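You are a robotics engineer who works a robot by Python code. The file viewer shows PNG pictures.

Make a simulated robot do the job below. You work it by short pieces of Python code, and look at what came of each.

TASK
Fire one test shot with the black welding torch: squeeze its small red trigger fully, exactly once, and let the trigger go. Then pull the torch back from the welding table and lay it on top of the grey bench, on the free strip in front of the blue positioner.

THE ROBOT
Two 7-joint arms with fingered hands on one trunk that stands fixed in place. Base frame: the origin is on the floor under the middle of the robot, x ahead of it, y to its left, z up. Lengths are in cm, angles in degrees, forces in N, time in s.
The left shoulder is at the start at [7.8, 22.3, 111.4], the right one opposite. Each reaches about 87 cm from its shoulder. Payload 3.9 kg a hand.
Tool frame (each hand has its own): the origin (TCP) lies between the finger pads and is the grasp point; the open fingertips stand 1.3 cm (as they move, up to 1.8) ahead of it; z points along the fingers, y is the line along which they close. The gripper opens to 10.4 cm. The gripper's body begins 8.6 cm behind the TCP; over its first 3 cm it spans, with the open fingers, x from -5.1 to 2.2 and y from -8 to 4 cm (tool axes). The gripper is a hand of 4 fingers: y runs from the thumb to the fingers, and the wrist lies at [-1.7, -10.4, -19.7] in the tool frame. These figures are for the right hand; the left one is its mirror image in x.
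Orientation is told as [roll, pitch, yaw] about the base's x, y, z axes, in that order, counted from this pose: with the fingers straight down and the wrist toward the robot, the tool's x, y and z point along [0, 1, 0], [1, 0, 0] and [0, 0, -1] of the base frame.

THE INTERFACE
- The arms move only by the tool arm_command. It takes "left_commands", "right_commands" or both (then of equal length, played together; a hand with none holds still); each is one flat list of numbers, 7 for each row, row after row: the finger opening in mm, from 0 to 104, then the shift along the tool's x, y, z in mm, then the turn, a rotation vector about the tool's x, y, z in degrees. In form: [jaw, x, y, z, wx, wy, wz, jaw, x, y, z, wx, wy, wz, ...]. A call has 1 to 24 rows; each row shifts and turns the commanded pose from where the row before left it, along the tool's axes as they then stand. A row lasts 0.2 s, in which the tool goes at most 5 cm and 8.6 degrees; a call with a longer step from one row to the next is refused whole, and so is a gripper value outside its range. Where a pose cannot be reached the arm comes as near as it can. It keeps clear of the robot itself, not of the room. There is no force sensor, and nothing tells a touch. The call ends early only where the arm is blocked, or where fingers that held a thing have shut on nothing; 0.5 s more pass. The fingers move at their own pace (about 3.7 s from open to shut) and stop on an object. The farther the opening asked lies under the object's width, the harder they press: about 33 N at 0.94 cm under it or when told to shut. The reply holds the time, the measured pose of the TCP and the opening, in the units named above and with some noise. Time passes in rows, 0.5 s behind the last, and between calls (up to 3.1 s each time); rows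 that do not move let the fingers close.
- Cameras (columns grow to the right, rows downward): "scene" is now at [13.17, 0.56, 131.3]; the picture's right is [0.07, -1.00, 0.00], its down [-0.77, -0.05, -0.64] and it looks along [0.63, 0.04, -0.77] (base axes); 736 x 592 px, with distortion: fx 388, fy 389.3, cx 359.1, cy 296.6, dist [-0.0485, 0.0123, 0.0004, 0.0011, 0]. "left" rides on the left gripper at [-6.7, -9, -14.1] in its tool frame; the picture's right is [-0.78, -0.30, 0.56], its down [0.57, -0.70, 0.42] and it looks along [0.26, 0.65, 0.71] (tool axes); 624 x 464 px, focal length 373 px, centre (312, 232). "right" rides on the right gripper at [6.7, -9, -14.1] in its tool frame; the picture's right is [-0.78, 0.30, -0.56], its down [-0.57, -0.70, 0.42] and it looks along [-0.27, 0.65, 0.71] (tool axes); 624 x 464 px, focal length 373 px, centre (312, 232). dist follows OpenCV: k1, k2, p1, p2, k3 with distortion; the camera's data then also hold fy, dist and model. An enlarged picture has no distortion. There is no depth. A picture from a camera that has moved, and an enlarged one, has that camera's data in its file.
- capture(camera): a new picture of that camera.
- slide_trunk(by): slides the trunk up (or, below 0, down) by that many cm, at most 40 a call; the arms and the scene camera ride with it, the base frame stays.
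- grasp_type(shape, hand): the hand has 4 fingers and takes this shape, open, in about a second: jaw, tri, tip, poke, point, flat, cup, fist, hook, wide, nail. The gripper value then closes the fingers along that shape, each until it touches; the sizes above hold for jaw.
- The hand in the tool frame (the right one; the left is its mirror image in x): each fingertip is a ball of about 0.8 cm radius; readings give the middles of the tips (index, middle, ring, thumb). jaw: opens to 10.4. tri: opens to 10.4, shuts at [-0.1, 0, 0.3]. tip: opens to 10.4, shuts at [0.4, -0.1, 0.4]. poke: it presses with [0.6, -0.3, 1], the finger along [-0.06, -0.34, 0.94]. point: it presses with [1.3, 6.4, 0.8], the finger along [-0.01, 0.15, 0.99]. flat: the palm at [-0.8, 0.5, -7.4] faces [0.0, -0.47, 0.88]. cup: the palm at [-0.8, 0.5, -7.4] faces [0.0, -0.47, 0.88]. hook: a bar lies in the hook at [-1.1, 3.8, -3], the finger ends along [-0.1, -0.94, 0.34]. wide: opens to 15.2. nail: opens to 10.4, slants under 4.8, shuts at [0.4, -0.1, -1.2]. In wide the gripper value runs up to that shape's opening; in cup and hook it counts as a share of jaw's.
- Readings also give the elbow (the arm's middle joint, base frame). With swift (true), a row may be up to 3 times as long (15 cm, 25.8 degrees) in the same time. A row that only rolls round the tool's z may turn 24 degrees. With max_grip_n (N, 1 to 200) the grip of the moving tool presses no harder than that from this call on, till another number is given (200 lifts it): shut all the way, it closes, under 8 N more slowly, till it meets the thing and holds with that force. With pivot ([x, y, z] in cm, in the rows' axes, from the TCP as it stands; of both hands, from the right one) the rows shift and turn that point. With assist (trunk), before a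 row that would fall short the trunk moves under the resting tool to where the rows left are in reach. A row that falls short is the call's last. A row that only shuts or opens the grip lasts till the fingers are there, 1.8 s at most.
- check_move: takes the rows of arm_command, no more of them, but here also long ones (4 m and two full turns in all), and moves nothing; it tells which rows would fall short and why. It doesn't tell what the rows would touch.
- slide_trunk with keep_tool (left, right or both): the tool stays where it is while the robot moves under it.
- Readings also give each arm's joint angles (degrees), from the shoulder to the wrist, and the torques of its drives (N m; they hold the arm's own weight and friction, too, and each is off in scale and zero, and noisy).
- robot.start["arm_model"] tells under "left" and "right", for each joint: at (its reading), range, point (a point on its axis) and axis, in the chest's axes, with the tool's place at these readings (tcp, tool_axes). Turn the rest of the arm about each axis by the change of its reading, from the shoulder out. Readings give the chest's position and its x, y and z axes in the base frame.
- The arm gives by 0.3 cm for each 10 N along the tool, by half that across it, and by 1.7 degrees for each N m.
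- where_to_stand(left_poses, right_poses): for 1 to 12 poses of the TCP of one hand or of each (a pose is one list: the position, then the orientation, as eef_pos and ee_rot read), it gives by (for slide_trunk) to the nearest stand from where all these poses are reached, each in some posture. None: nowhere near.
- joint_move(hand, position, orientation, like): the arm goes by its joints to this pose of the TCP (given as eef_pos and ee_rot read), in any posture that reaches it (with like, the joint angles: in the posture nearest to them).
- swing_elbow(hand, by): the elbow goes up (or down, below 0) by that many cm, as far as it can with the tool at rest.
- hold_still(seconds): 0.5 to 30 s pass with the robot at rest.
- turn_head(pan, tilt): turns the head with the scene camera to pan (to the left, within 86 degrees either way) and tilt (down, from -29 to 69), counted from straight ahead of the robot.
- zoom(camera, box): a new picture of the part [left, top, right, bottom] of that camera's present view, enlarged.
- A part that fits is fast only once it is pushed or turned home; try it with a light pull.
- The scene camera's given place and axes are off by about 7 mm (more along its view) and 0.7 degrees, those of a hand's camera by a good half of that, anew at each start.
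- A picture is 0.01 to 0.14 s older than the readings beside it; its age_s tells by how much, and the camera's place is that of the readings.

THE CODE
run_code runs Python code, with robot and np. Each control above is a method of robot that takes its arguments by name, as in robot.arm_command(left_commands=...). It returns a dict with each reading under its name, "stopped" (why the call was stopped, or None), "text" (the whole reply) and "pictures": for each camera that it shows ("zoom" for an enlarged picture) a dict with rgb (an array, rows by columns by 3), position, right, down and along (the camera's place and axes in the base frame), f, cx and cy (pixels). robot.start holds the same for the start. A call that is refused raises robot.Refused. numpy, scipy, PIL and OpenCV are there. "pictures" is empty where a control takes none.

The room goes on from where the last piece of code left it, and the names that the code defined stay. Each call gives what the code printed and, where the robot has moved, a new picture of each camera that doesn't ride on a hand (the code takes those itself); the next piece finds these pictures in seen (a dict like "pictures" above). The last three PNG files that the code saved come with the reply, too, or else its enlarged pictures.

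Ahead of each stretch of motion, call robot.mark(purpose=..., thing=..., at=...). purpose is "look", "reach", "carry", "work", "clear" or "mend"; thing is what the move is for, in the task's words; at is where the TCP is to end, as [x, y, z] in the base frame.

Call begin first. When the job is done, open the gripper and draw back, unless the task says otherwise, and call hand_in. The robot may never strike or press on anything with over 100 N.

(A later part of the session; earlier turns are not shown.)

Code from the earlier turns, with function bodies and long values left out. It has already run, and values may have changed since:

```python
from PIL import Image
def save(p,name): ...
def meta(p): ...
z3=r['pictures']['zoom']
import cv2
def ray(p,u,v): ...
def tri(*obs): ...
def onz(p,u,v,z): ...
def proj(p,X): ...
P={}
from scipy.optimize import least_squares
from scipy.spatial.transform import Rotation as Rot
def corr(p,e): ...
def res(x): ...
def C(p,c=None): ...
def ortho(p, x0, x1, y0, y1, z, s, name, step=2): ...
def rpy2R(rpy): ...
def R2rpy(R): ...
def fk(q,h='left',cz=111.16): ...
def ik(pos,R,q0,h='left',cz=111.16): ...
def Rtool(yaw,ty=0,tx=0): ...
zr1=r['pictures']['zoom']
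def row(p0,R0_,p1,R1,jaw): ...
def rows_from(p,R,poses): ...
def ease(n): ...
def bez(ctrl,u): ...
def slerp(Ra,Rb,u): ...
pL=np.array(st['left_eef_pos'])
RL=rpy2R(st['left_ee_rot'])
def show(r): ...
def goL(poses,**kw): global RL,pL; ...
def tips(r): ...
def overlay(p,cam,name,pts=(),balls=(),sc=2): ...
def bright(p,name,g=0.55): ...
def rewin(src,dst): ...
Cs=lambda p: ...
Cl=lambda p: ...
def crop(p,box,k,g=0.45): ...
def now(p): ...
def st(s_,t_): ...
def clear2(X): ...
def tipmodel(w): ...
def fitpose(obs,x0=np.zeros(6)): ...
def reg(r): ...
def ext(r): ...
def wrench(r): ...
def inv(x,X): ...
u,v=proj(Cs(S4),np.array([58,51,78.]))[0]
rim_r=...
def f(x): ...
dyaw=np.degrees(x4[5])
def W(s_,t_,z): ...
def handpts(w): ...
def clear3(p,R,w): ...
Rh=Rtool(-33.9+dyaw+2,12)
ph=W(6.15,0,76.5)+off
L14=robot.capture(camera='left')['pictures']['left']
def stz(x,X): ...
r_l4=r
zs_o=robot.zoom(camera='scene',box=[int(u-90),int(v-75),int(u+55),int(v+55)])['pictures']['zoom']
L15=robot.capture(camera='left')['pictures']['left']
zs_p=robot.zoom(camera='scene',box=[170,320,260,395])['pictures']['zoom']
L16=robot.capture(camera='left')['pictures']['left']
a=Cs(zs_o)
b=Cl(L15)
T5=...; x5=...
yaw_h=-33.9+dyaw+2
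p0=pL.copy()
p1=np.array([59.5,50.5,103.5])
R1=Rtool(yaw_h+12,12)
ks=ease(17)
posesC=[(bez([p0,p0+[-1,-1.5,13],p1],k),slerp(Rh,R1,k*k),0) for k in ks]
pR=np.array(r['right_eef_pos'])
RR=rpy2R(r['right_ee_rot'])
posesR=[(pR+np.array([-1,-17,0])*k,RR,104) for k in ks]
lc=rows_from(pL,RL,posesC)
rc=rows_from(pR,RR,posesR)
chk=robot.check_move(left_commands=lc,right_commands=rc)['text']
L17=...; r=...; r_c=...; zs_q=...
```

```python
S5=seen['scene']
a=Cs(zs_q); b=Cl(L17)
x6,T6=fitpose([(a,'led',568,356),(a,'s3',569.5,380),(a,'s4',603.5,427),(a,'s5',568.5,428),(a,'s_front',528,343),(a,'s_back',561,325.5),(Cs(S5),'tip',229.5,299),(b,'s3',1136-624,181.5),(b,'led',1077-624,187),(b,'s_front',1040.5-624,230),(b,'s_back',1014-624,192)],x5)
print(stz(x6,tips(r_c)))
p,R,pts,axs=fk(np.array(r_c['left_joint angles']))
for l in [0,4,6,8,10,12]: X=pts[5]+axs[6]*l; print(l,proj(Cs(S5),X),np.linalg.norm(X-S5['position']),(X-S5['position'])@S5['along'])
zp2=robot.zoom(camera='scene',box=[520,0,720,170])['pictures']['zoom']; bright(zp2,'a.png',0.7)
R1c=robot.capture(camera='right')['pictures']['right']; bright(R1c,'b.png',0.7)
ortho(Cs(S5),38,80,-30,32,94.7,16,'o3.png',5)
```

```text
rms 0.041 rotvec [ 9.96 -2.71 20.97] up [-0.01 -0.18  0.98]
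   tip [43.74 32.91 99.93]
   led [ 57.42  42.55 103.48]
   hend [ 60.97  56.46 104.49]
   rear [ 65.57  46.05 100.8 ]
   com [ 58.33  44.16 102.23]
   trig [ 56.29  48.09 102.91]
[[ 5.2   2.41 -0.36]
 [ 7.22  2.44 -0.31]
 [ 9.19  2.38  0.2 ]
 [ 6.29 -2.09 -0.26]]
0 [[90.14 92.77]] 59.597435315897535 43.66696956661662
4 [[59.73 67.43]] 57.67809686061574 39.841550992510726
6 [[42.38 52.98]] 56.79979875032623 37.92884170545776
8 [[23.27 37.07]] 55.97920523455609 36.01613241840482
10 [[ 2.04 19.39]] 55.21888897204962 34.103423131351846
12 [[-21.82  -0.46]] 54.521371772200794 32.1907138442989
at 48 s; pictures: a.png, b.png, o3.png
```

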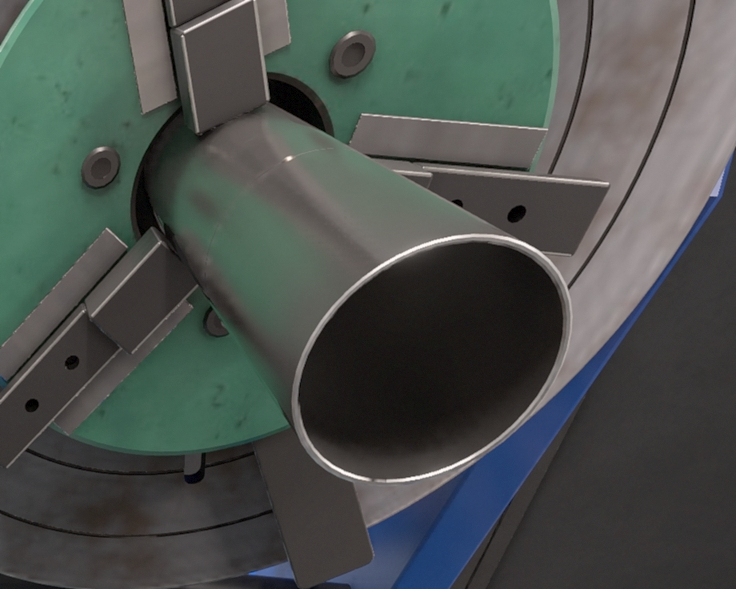

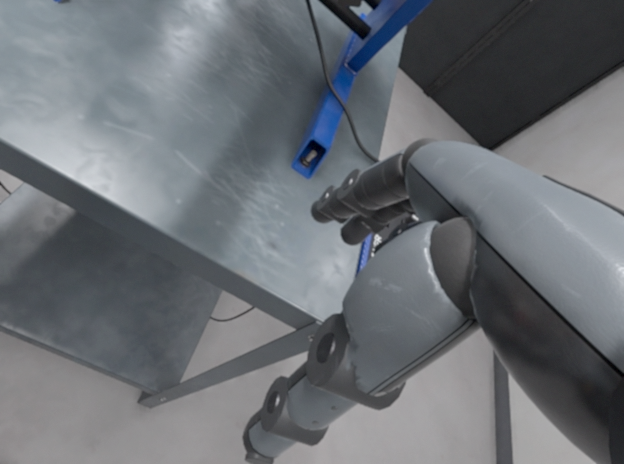

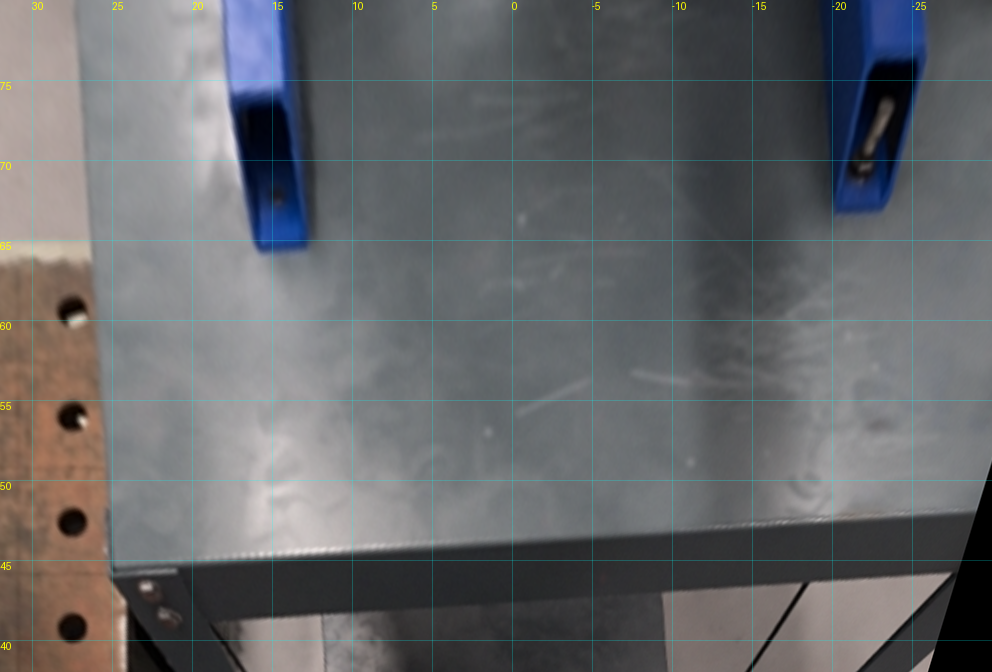

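```python
rim_s2=[(293,390),(305,345),(345,285),(410,245),(470,235),(525,243),(562,278),(572,320),(558,372),(515,428),(455,468),(385,482),(330,470),(298,432)]
def f(x):
    c=x[:3]; n=np.array([1,x[4],x[5]]); n=n/np.linalg.norm(n); out=[]
    for p,pts in [(C(zr1,'right'),rim_r),(Cs(zp2),rim_s2)]:
        for uv in pts:
            o,d=ray(p,*uv); X=o+d*((c-o)@n)/(d@n); out.append(np.linalg.norm(X-c)-x[3])
    return np.r_[np.array(out)/x[3]*4,(x[4]-0.065)*1]
s=least_squares(f,[55,-8,125,4,0.06,0]); pipe=s.x; print('pipe end',s.x,np.abs(s.fun).max())
# bench height once more, from the right camera
print('right foot',tri((C(R1c,'right'),293,167),(Cs(S5),624,308)),tri((C(R1c,'right'),309,179),(Cs(S5),647,313)))
outl=np.array([[43.95,46.24,76.2],[44.98,47.3,76.3],[68.2,48.8,74.6],[69.1,50.3,74.6],[68.5,53.1,74.6],[64,48,74.6],[*st(12.3,-1.7),74.8],[*st(12.3,1.7),74.8],[53.3,47.4,74.9],[*st(19.5,-1.7),74.8]])
pm=np.array(r_c['left_eef_pos']); Rm=rpy2R(r_c['left_ee_rot'])
Rt=Rot.from_rotvec(x6[3:]).as_matrix()
out_tool=(np.array([T6(X) for X in outl])-pm)@Rm
Rrel=Rt.T@Rm    # tool axes in the torch's first frame
nb=np.array([0.998,0.063]); e0=np.array([44.7,24])
for thd in [48,52,56]:
    Rf=Rot.from_euler('z',thd,degrees=True).as_matrix()@Rrel
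    X=out_tool@Rf.T; d=X[:9,:2]@nb; print(thd,R2rpy(Rf),d.min(),d.max(),X[:,2].min())
Rf=Rot.from_euler('z',55,degrees=True).as_matrix()@Rrel
X=out_tool@Rf.T; d=X[:9,:2]@nb
yF=8.5; xF=e0[0]+(9.7-(d.min()+d.max())/2-(yF-e0[1])*nb[1])/nb[0]
pf=np.array([xF,yF,94.75-X[:,2].min()]); print('final',pf,R2rpy(Rf)); print(X+pf)
Rmid=slerp(Rot.from_euler('z',34,degrees=True).as_matrix()@RL,Rf,0.55)
phv=pf+[0,0,3.4]
p0=pL.copy(); Ra=RL.copy()
posesD=[(bez([p0,p0+[-2.5,-14,1.5],phv+[0,9,4],phv],k),slerp(Ra,Rmid,k),0) for k in ease(23)]
q=np.array(r_c['left_joint angles'])
for p,R,_ in posesD[1::2]+[(pf,Rf,0)]:
    q,e=ik(p,R,q); pts=fk(q)[2]; X=out_tool@R.T+p
    print(p,'low',X[:,2].min().round(1),np.round(q),round(e,2),'elbow',pts[3],'wrist-pipe',round(np.linalg.norm(pts[5]-pipe[:3])-pipe[3],1))
print(robot.check_move(left_commands=rows_from(pL,RL,posesD+[(pf,Rf,0)]))['text'])
```

```text
pipe end [ 46.99  -5.65 126.66   2.44   0.07   0.01] 0.1596574604657564
right foot (array([ 67.21, -20.17,  94.51]), [0.13044025487577537, 0.13044025487577904]) (array([ 66.44, -22.94,  95.15]), [0.021098482919305942, 0.021098482919305574])
48 [ 1.76 -1.5  13.4 ] -7.591818684979627 7.952181447272876 -1.9105197212561338
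52 [ 1.76 -1.5  17.4 ] -6.086355001065686 8.21199045937213 -1.910519721256134
56 [ 1.76 -1.5  21.4 ] -4.5512392073848105 8.431791479419717 -1.910519721256134
final [53.67  8.5  96.66] [ 1.76 -1.5  20.4 ]
[[ 50.41 -15.3   96.35]
 [ 50.14 -13.85  96.45]
 [ 62.23   6.03  94.75]
 [ 61.51   7.63  94.75]
 [ 58.88   8.74  94.75]
 [ 60.47   2.13  94.75]
 [ 49.75  13.61  94.95]
 [ 52.92  14.82  94.95]
 [ 54.83  -6.98  95.05]
 [ 47.16  20.33  94.95]]
[ 59.34  49.6  103.59] low 99.5 [ 26.  75.   1.  97.  69. -80.  -2.] 0.0 elbow [ 17.31  49.37 106.93] wrist-pipe 52.9
[ 58.88  47.04 103.81] low 99.8 [ 26.  75.   0. 102.  67. -81.   4.] 0.0 elbow [ 17.16  49.39 106.75] wrist-pipe 50.1
[ 58.18  43.06 104.05] low 100.1 [ 26.  75.  -1. 109.  64. -84.  14.] 0.0 elbow [ 17.38  49.28 106.53] wrist-pipe 45.7
[ 57.31  37.95 104.17] low 100.4 [ 29.  74.  -5. 116.  60. -88.  26.] 0.0 elbow [ 18.44  48.85 106.27] wrist-pipe 40.1
[ 56.35  32.13 104.08] low 100.5 [ 35.  70. -12. 122.  56. -95.  38.] 0.0 elbow [ 20.73  47.77 105.84] wrist-pipe 33.8
[ 55.43  26.14 103.73] low 100.3 [  42.   65.  -21.  126.   51. -102.   50.] 0.0 elbow [ 24.05  45.74 105.21] wrist-pipe 27.3
[ 54.66  20.54 103.1 ] low 99.8 [  49.   58.  -30.  128.   46. -110.   61.] 0.0 elbow [ 27.55  42.84 104.59] wrist-pipe 21.4
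[ 54.12  15.79 102.27] low 99.2 [  56.   53.  -38.  127.   45. -114.   71.] 0.0 elbow [ 30.27  40.24 105.14] wrist-pipe 16.6
[ 53.81  12.19 101.38] low 98.4 [  63.   52.  -48.  126.   48. -114.   82.] 0.0 elbow [ 32.05  38.78 107.54] wrist-pipe 13.1
[ 53.69   9.82 100.6 ] low 97.8 [  68.   50.  -53.  124.   50. -114.   89.] 0.0 elbow [ 33.24  37.39 108.88] wrist-pipe 11.1
[ 53.67   8.65 100.13] low 97.4 [  70.   49.  -56.  123.   51. -114.   92.] 0.0 elbow [ 33.82  36.57 109.43] wrist-pipe 10.2
[53.67  8.5  96.66] low 94.8 [  65.   51.  -58.  126.   45. -108.   96.] 0.0 elbow [ 32.53  38.07 107.39] wrist-pipe 13.6
every row is in reach
left fingertips at the last pose, as now bent (base frame): [[56.0, 8.5, 96.4], [55.3, 10.4, 96.4], [54.6, 12.3, 96.9], [51.4, 7.9, 96.4]]
at 48 s; pictures: scene
```

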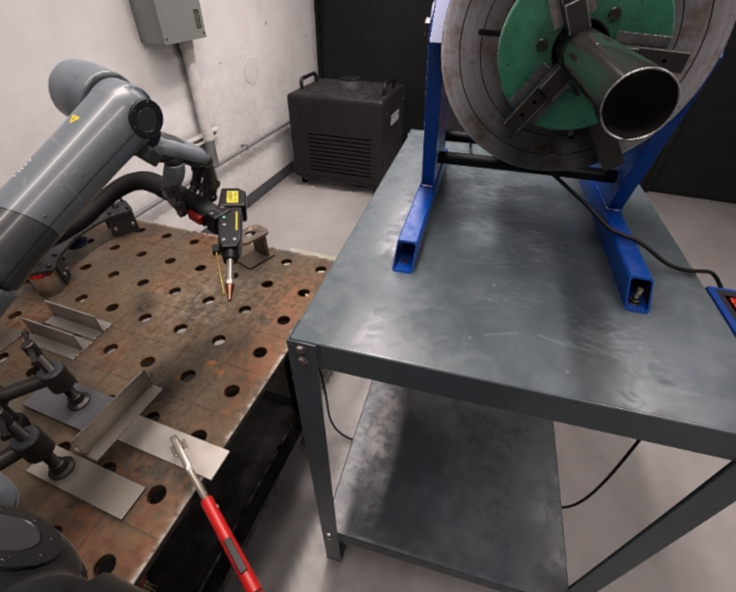

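```python
TH=53.5
Rf=Rot.from_euler('z',TH,degrees=True).as_matrix()@Rrel
X=out_tool@Rf.T; d=X[:9,:2]@nb
xF=e0[0]+(9.9-(d.min()+d.max())/2-(yF-e0[1])*nb[1])/nb[0]
pf=np.array([xF,yF,94.75-X[:,2].min()]); print('final',pf,R2rpy(Rf))
Rmid=slerp(Rot.from_euler('z',TH-21,degrees=True).as_matrix()@RL,Rf,0.55)
phv=pf+[0,0,3.4]
posesD=[(bez([p0,p0+[-2.5,-14,1.5],phv+[0,9,4],phv],k),slerp(Ra,Rmid,k),0) for k in ease(24)]
robot.mark(purpose='carry',thing='black welding torch',at=pf.round(1).tolist())
r=goL(posesD); show(r); r_e=r
L18=robot.capture(camera='left')['pictures']['left']; bright({'rgb':np.hstack([L17['rgb'],L18['rgb']])},'b.png',0.7)
zs_r=robot.zoom(camera='scene',box=[350,210,640,410])['pictures']['zoom']; bright(zs_r,'a.png',0.8)
R2c=robot.capture(camera='right')['pictures']['right']; bright(R2c,'c.png',0.8)
wrench(r)
```

```text
final [54.2   8.5  96.66] [ 1.76 -1.5  18.9 ]
t 53.3 stopped None
  left_eef_pos [54.2, 8.62, 100.22]
  left_ee_rot [6.5, -0.6, 18.7]
  left_gripper_width 2.45
  left_fingertips [[-0.92, 2.27, 0.45], [1.14, 2.34, 0.34], [3.13, 2.28, -0.04], [0.13, -2.23, 0.27]]
  left_joint angles [82.7, 56.5, -68.6, 124.1, 60.3, -103.1, 97.0]
  left_joint torques [17.13, 5.33, 12.36, -0.08, -2.71, -0.09, 0.31]
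  left_elbow [33.0, 37.7, 115.73]
  right_eef_pos [35.69, -20.45, 116.16]
  chest position [0.02, 0.09, 111.39]
  tips base [[56.63, 8.53, 99.69], [56.04, 10.48, 100.04], [55.36, 12.29, 100.64], [52.04, 8.06, 99.94]]
["left joints allow a turn about the tool's z of: [250.0, -110.0]"]
wrench [-0.22  0.29  7.79 -0.42 -0.27 -0.03] sd [0.72 0.67 1.17 0.15 0.23 0.08] load at [57.7   3.21]
at 53 s; pictures: scene, b.png, a.png, c.png
```

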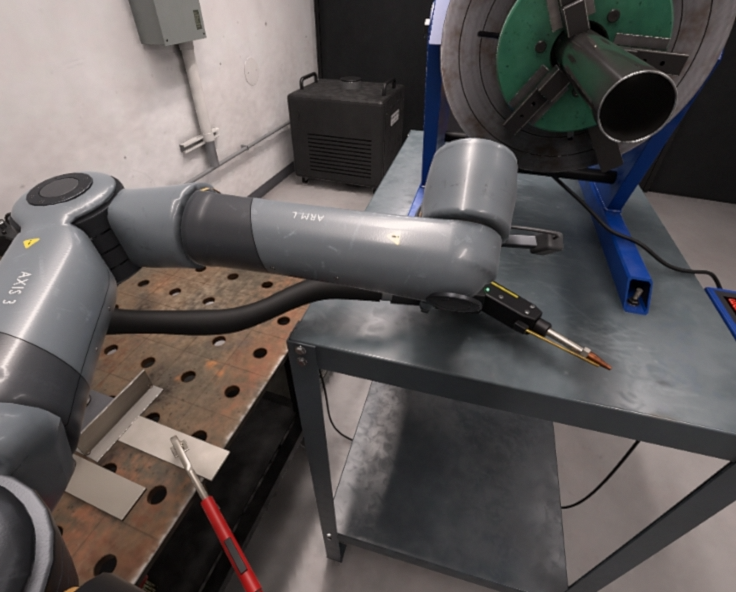

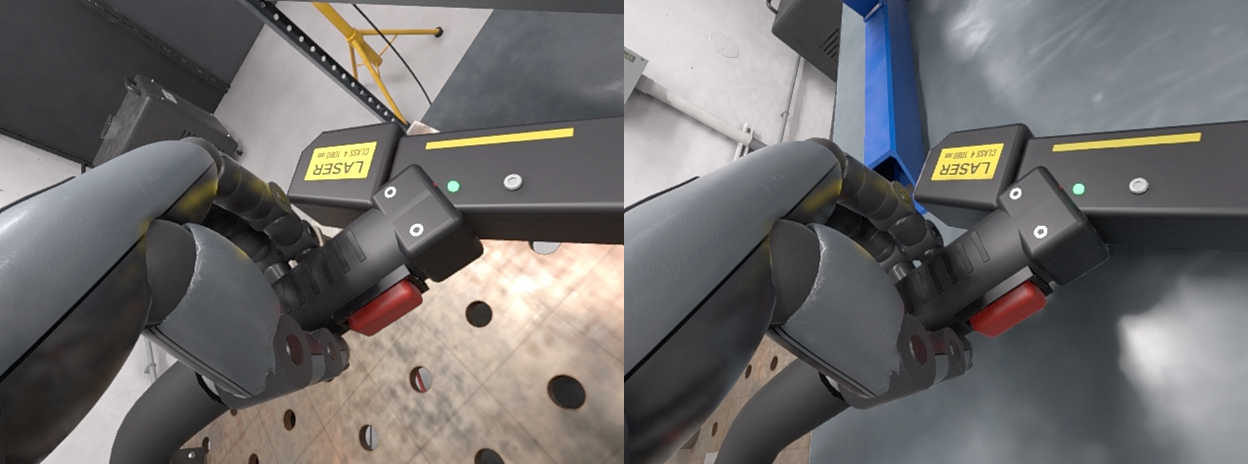

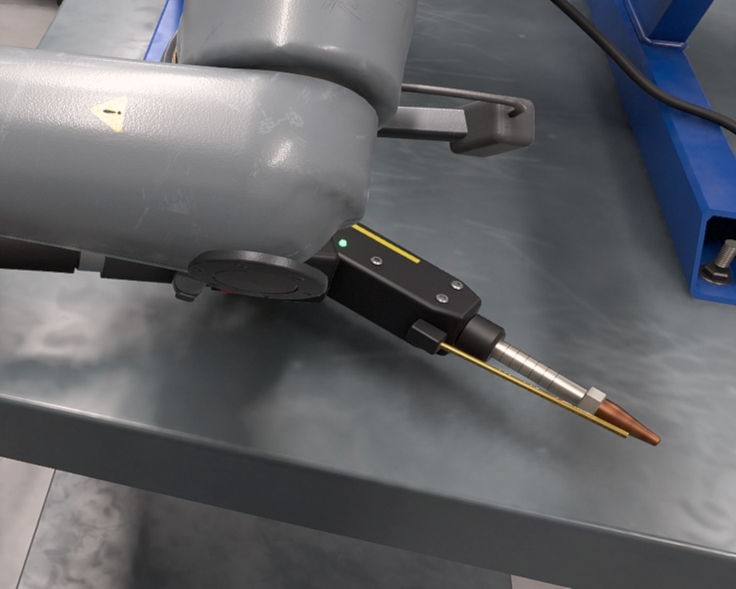

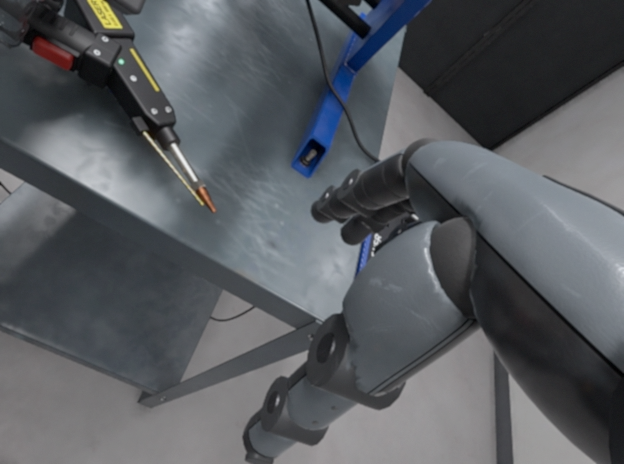

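```python
p0=pL.copy(); Ra=RL.copy(); p1=pf+[0,0,-0.15]
r=goL([(p0+(p1-p0)*k,slerp(Ra,Rf,min(1,k*1.15)),0) for k in ease(8)]); show(r); r_f=r
L19=robot.capture(camera='left')['pictures']['left']; bright({'rgb':np.hstack([L18['rgb'],L19['rgb']])},'b.png',0.7)
zs_s=robot.zoom(camera='scene',box=[350,210,640,410])['pictures']['zoom']; bright(zs_s,'a.png',0.8)
zr_a=robot.zoom(camera='right',box=[0,0,320,240])['pictures']['zoom']; bright(zr_a,'c.png',0.8)
wrench(r); print(ext(r_e),ext(r))
```

```text
t 55.2 stopped None
  left_eef_pos [54.24, 8.53, 96.86]
  left_ee_rot [1.9, -1.5, 19.0]
  left_gripper_width 2.41
  left_fingertips [[-0.92, 2.27, 0.45], [1.06, 2.31, 0.49], [3.13, 2.28, -0.04], [0.05, -2.33, 0.32]]
  left_joint angles [77.5, 58.3, -70.2, 126.9, 53.9, -97.9, 100.8]
  left_joint torques [15.56, 3.97, 10.79, 0.55, -2.39, -0.01, 0.38]
  left_elbow [32.54, 39.29, 113.81]
  right_eef_pos [35.67, -20.48, 116.16]
  chest position [0.0, 0.07, 111.39]
  tips base [[56.69, 8.42, 96.44], [56.08, 10.3, 96.47], [55.37, 12.23, 97.06], [52.03, 7.83, 96.48]]
["left joints allow a turn about the tool's z of: [250.0, -80.0]"]
wrench [-0.3   0.22  3.51 -0.35 -0.59  0.04] sd [0.73 0.66 1.22 0.14 0.25 0.08] load at [71.04 -1.43]
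[ 3.13  1.67  3.79 -0.03 -1.4   0.12  0.32] [ 1.84  0.34  2.2   0.01 -1.06  0.16  0.39]
at 55 s; pictures: scene, b.png, a.png, c.png
```

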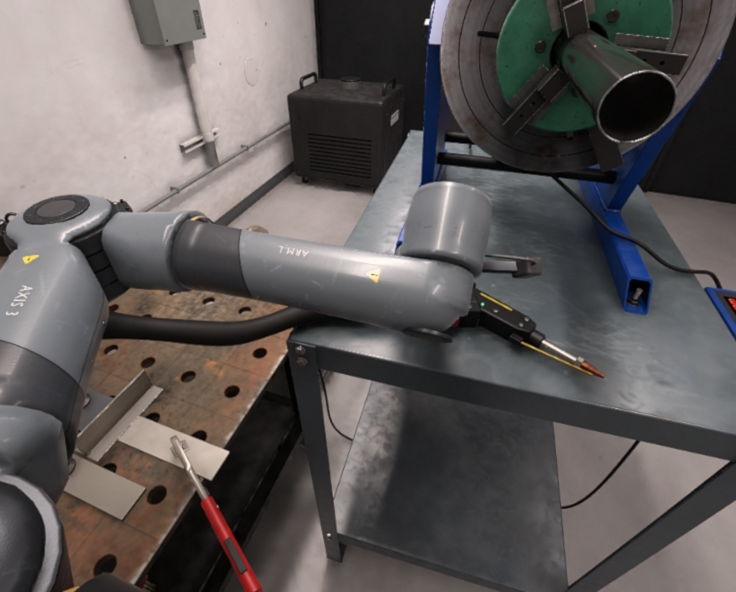

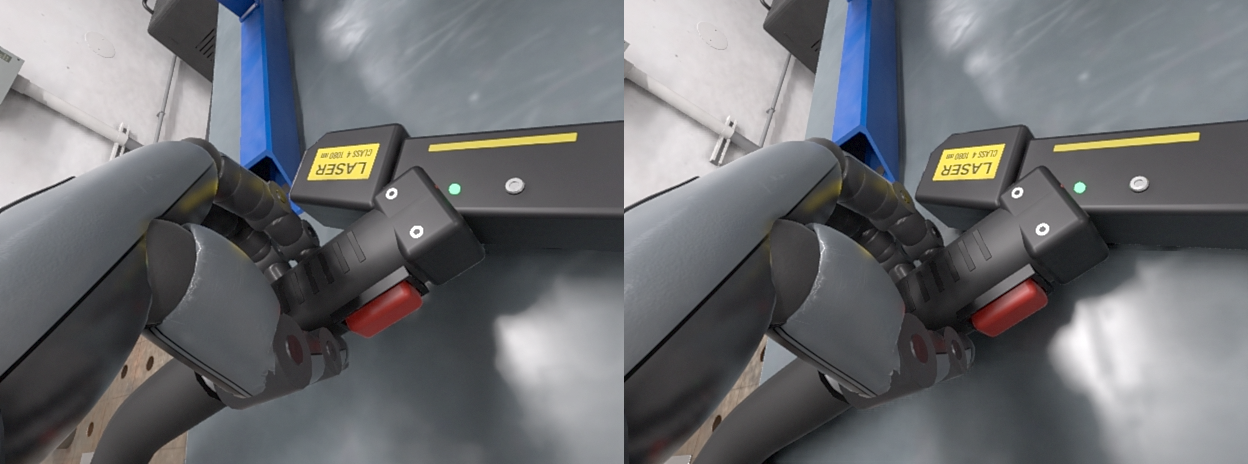

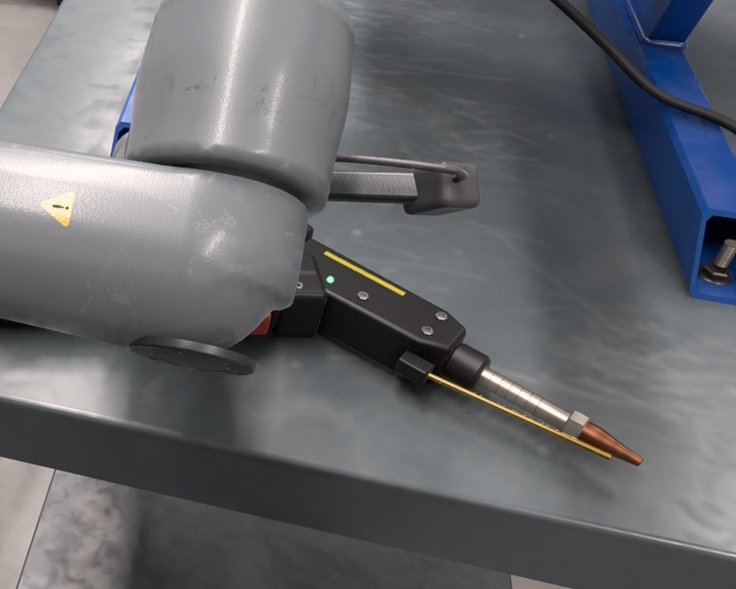

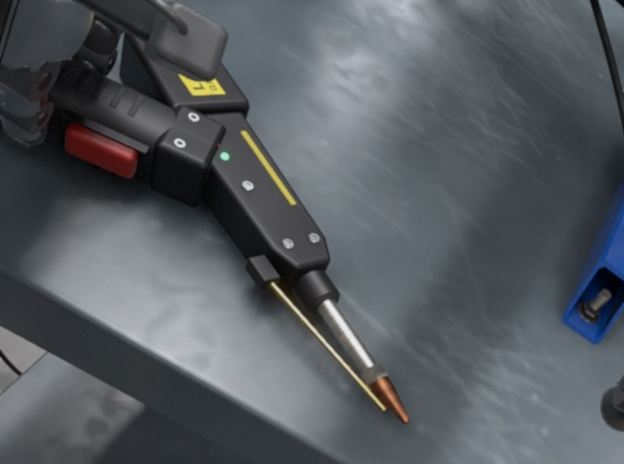

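```python
p0=pL.copy(); p1=p0+[0,0,-0.3]
r=goL([(p0+[0,0,-0.2],Rf,0),(p1,Rf,0)]); print(r['left_eef_pos'],ext(r))
xt=Rf[:,0].copy(); xt[2]=0
pend=np.array([46,30,112.]); Rend=Rtool(0,0)
robot.mark(purpose='clear',thing='black welding torch',at=pend.tolist())
p2=p1+xt*0.7
r=goL([(p1,Rf,40),(p1+xt*0.35,Rf,46),(p2,Rf,50)]); show(r)
L20=robot.capture(camera='left')['pictures']['left']; bright({'rgb':np.hstack([L19['rgb'],L20['rgb']])},'b.png',0.7)
zr_b=robot.zoom(camera='right',box=[0,0,320,240])['pictures']['zoom']; bright(zr_b,'c.png',0.8)
```

```text
[54.29, 8.65, 96.65] [-0.1   0.03  0.34  0.71  0.06  0.35  0.25]
t 57.9 stopped None
  left_eef_pos [53.93, 9.26, 96.32]
  left_ee_rot [1.8, -1.5, 19.0]
  left_gripper_width 4.92
  left_fingertips [[-1.05, 3.22, 0.37], [1.03, 3.29, 0.4], [3.19, 3.34, -0.01], [0.08, -3.31, 0.15]]
  left_joint angles [77.5, 60.0, -71.2, 128.2, 53.6, -96.6, 101.2]
  left_joint torques [11.88, 3.93, 7.73, 0.6, -0.98, -0.16, -0.09]
  left_elbow [31.74, 39.78, 114.1]
  right_eef_pos [35.69, -20.55, 116.17]
  chest position [0.04, -0.13, 111.3]
  tips base [[57.32, 9.33, 96.0], [56.71, 11.32, 96.04], [56.05, 13.36, 96.52], [50.78, 8.26, 96.09]]
["left joints allow a turn about the tool's z of: [260.0, -80.0]"]
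at 58 s; pictures: scene, b.png, c.png
```

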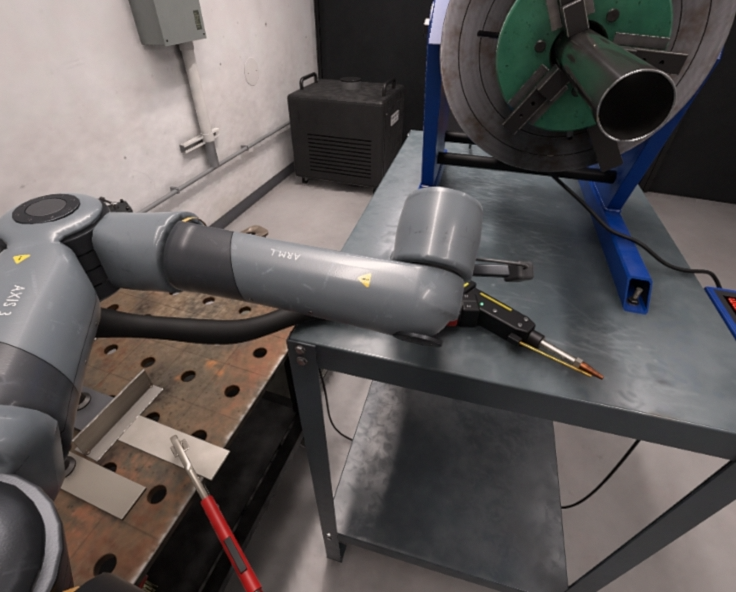

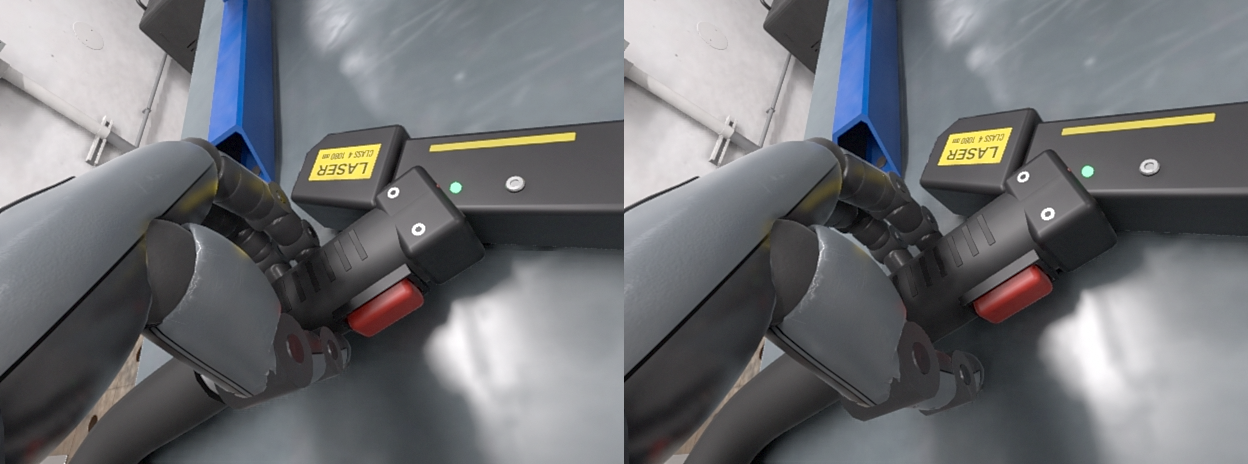

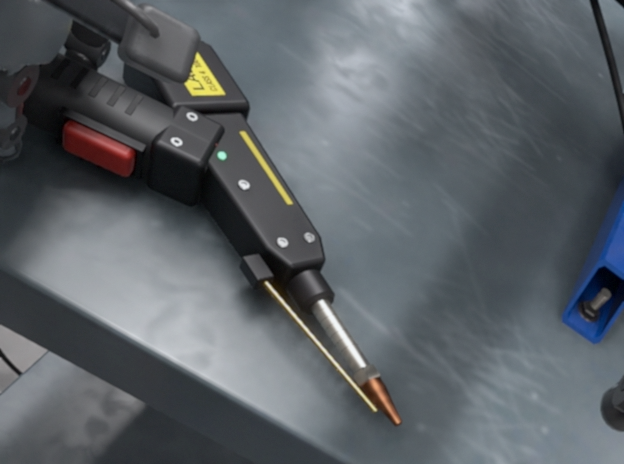

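```python
p0=pL.copy(); Ra=RL.copy(); pend=np.array([48,32,114.]); Rend=Rtool(2,0)
ks=ease(16)
posesE=[]; w=50
for k in ks:
    p=bez([p0,p0+[0,0.3,13],p0+[-2,10,13],pend],k)
    if p[2]>100.5: w=min(104,w+6)
    posesE.append((p,slerp(Ra,Rend,np.clip((k-0.12)/0.88,0,1)),w))
q=np.array(r['left_joint angles'])
for p,R,w in posesE:
    q,e=ik(p,R,q); pts=fk(q)[2]; print(p,w,round(e,2),pts[3],round(np.linalg.norm(pts[5]-pipe[:3])-pipe[3],1))
chk=robot.check_move(left_commands=rows_from(pL,RL,posesE))['text']; print(chk)
if chk.startswith('every row'):
    robot.mark(purpose='clear',thing='black welding torch',at=pend.tolist())
    r=goL(posesE); show(r)
    zs_t=robot.zoom(camera='scene',box=[280,220,660,440])['pictures']['zoom']; bright(zs_t,'a.png',0.8)
```

```text
[53.97  9.18 96.64] 50 0.0 [ 31.75  39.84 114.16] 14.2
[53.96  9.25 97.82] 50 0.0 [ 31.69  39.87 114.67] 13.5
[53.92  9.48 99.49] 50 0.0 [ 31.53  39.98 115.4 ] 12.8
[ 53.83   9.97 101.42] 56 0.0 [ 31.09  40.38 116.23] 12.5
[ 53.65  10.81 103.38] 62 0.0 [ 30.28  41.15 117.05] 13.0
[ 53.38  12.07 105.21] 68 0.0 [ 29.09  42.21 117.81] 14.3
[ 52.98  13.77 106.82] 74 0.0 [ 27.45  43.53 118.48] 16.3
[ 52.48  15.88 108.18] 80 0.0 [ 25.31  45.02 119.11] 18.9
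[ 51.87  18.31 109.34] 86 0.0 [ 22.66  46.49 119.77] 21.9
[ 51.18  20.95 110.33] 92 0.0 [ 19.58  47.74 120.53] 25.1
[ 50.45  23.65 111.22] 98 0.0 [ 16.32  48.57 121.38] 28.3
[ 49.72  26.24 112.04] 104 0.0 [ 13.25  48.96 122.2 ] 31.4
[ 49.05  28.53 112.78] 104 0.0 [ 10.71  49.   122.84] 34.1
[ 48.5   30.36 113.41] 104 0.0 [  8.88  48.9  123.26] 36.3
[ 48.13  31.57 113.84] 104 0.0 [  7.79  48.79 123.48] 37.8
[ 48.  32. 114.] 104 0.0 [  7.42  48.74 123.55] 38.3
every row is in reach
left fingertips at the last pose, as now bent (base frame): [[51.3, 31.2, 113.7], [51.2, 33.3, 113.7], [51.2, 35.4, 114.1], [44.7, 32.0, 113.7]]
t 62.1 stopped None
  left_eef_pos [47.98, 31.88, 113.94]
  left_ee_rot [0.1, 0.0, 2.0]
  left_gripper_width 10.48
  left_fingertips [[-1.17, 5.97, 0.31], [1.1, 5.93, 0.44], [3.54, 5.92, -0.06], [0.03, -6.01, 0.12]]
  left_joint angles [72.9, 115.9, -43.3, 130.7, 100.8, -72.2, 44.6]
  left_joint torques [6.44, 4.97, 7.01, -3.7, -1.19, 0.57, -0.03]
  left_elbow [7.33, 49.05, 123.7]
  right_eef_pos [35.68, -20.53, 116.18]
  chest position [0.04, -0.11, 111.26]
  tips base [[53.99, 30.92, 113.63], [53.87, 33.19, 113.5], [53.77, 35.62, 114.01], [41.97, 31.7, 113.82]]
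["left joints allow a turn about the tool's z of: [120.0, -60.0]"]
at 62 s; pictures: scene, a.png
```

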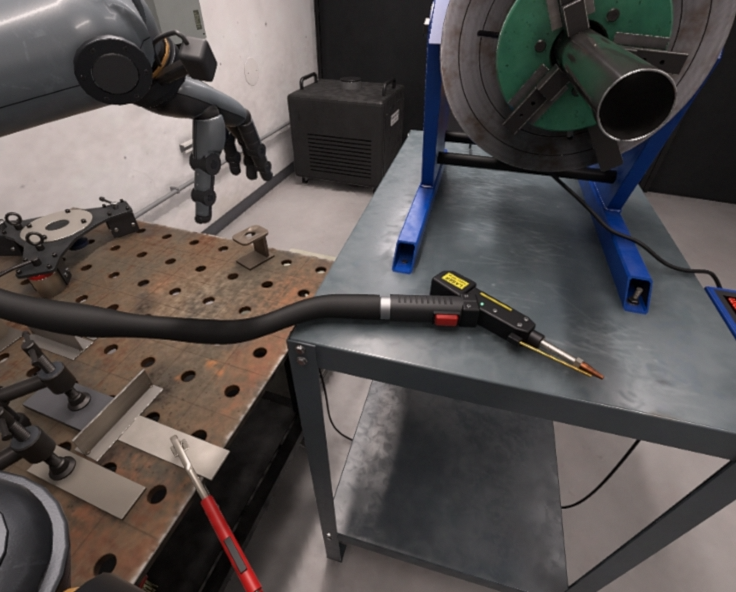

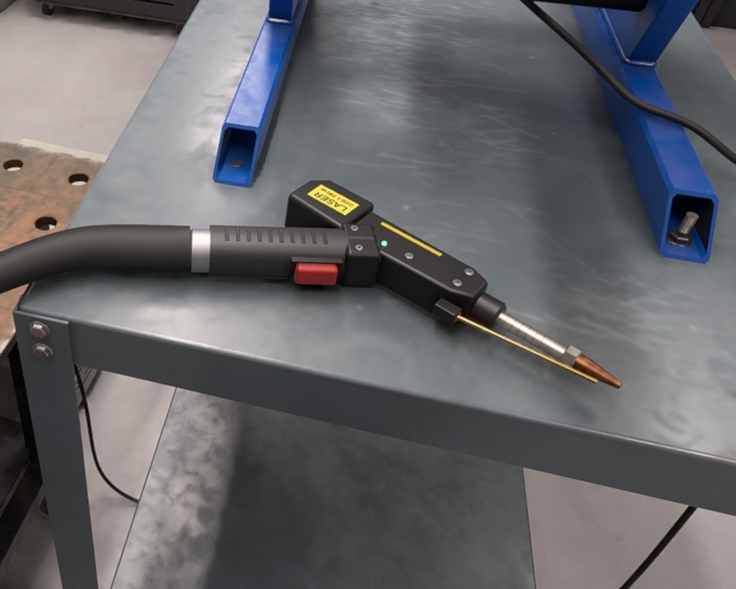

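```python
robot.hold_still(seconds=1.5)
zs_u=robot.zoom(camera='scene',box=[280,220,660,440])['pictures']['zoom']
g=lambda p:cv2.cvtColor(p['rgb'][170:400,270:640],cv2.COLOR_RGB2GRAY).astype(np.float32)
print('shift px',cv2.phaseCorrelate(g(zs_t),g(zs_u)))
zr_c=robot.zoom(camera='right',box=[0,0,320,240])['pictures']['zoom']
g2=lambda p:cv2.cvtColor(p['rgb'][130:440,150:420],cv2.COLOR_RGB2GRAY).astype(np.float32)
print('since release',cv2.phaseCorrelate(g2(zr_b),g2(zr_c)))
S6=robot.capture(camera='scene')['pictures']['scene']
a=Cs(zs_u); b=C(zr_c,'right')
x7,T7=fitpose([(a,'led',384.5,243.5),(a,'s3',409,256),(a,'s4',469,271.5),(a,'s5',458,283),(a,'tip',621,385),(b,'led',221.5,155.5),(b,'s_front',176.5,141.5),(b,'s_back',192,116.5),(b,'s4',309.5,237.5),(b,'s5',283,242.5),(b,'tip',398,424)],np.r_[-4,-50,20,0,0,0.9])
print('depth on strip',[round(float((T7(X)[:2]-e0)@nb),1) for X in outl])
Image.fromarray(np.hstack([S5['rgb'][180:592,0:340],S6['rgb'][180:592,0:340]])).resize((1360,824),Image.LANCZOS).save('a.png')
im1=ortho(C(z3),25,95,50,125,75,9,'o1.png',10); im2=ortho(Cs(S6),25,95,50,125,75,9,'o1.png',10)
Image.fromarray(np.hstack([np.array(im1),np.array(im2)])).save('o1.png')
```

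```text
shift px ((0.5135218311040433, 0.0004664476974483023), 0.9895159887287351)
since release ((0.07454994320471542, 0.758924391158871), 1.0264321834069712)
rms 0.054 rotvec [-0.23  0.49 50.68] up [0.01 0.01 1.  ]
   tip [ 49.52 -14.74  96.79]
   led [56.45  0.83 98.22]
   hend [52.66 14.62 96.62]
   rear [62.01  7.39 94.76]
   com [56.54  2.45 96.68]
   trig [52.8   4.91 96.69]
depth on strip [2.4, 2.3, 17.0, 16.5, 14.1, 14.7, 5.7, 9.0, 7.9, 4.1]
at 64 s; pictures: scene, a.png, o1.png
```

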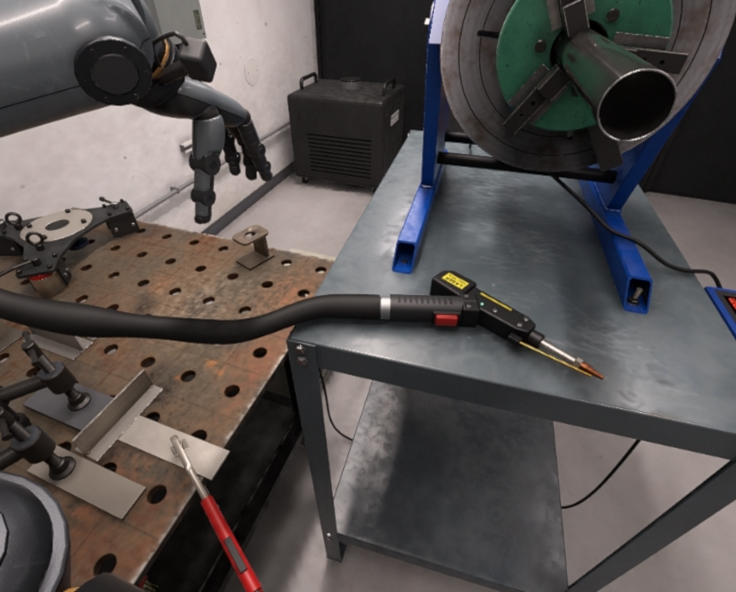

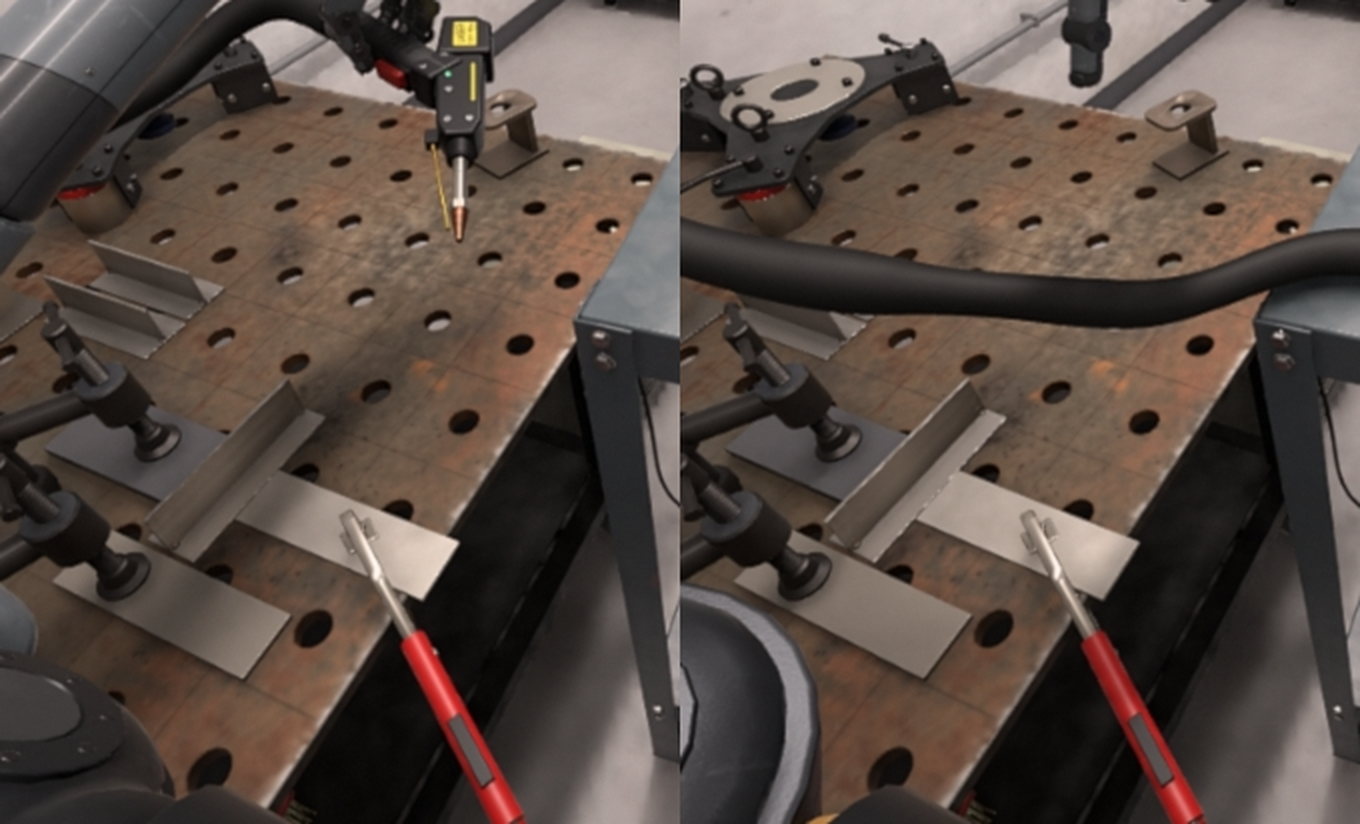

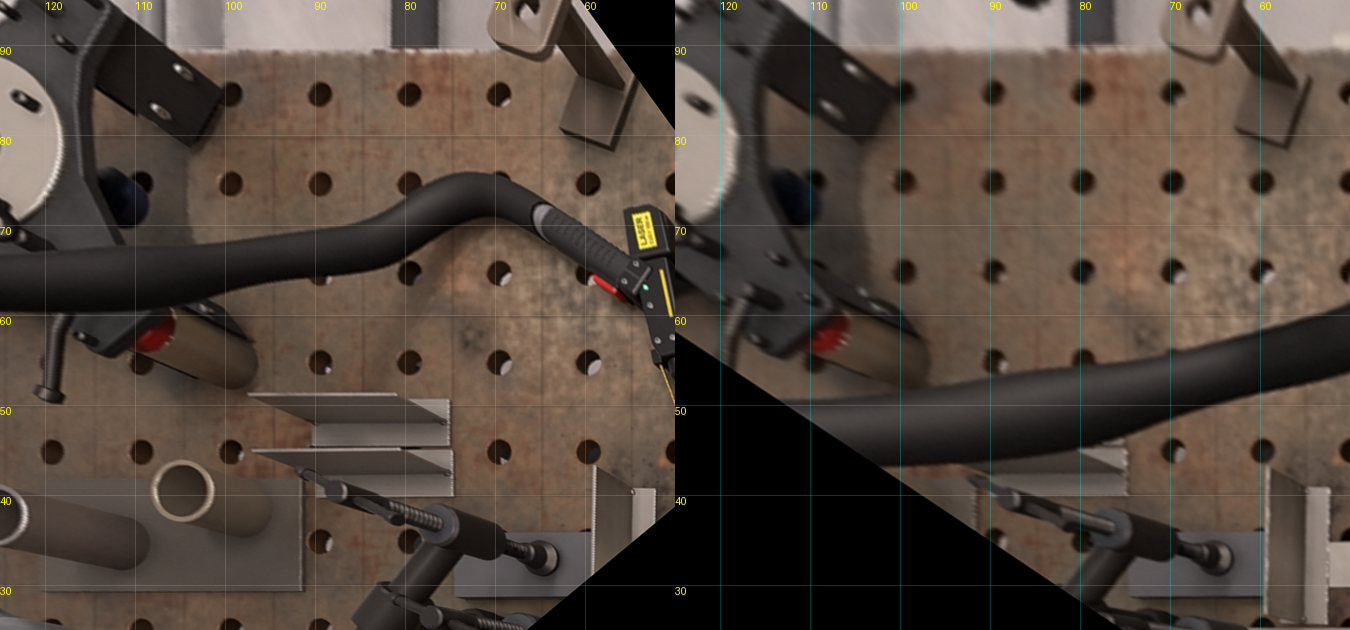

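Request:
hand_in()

```text
Handed in.
```

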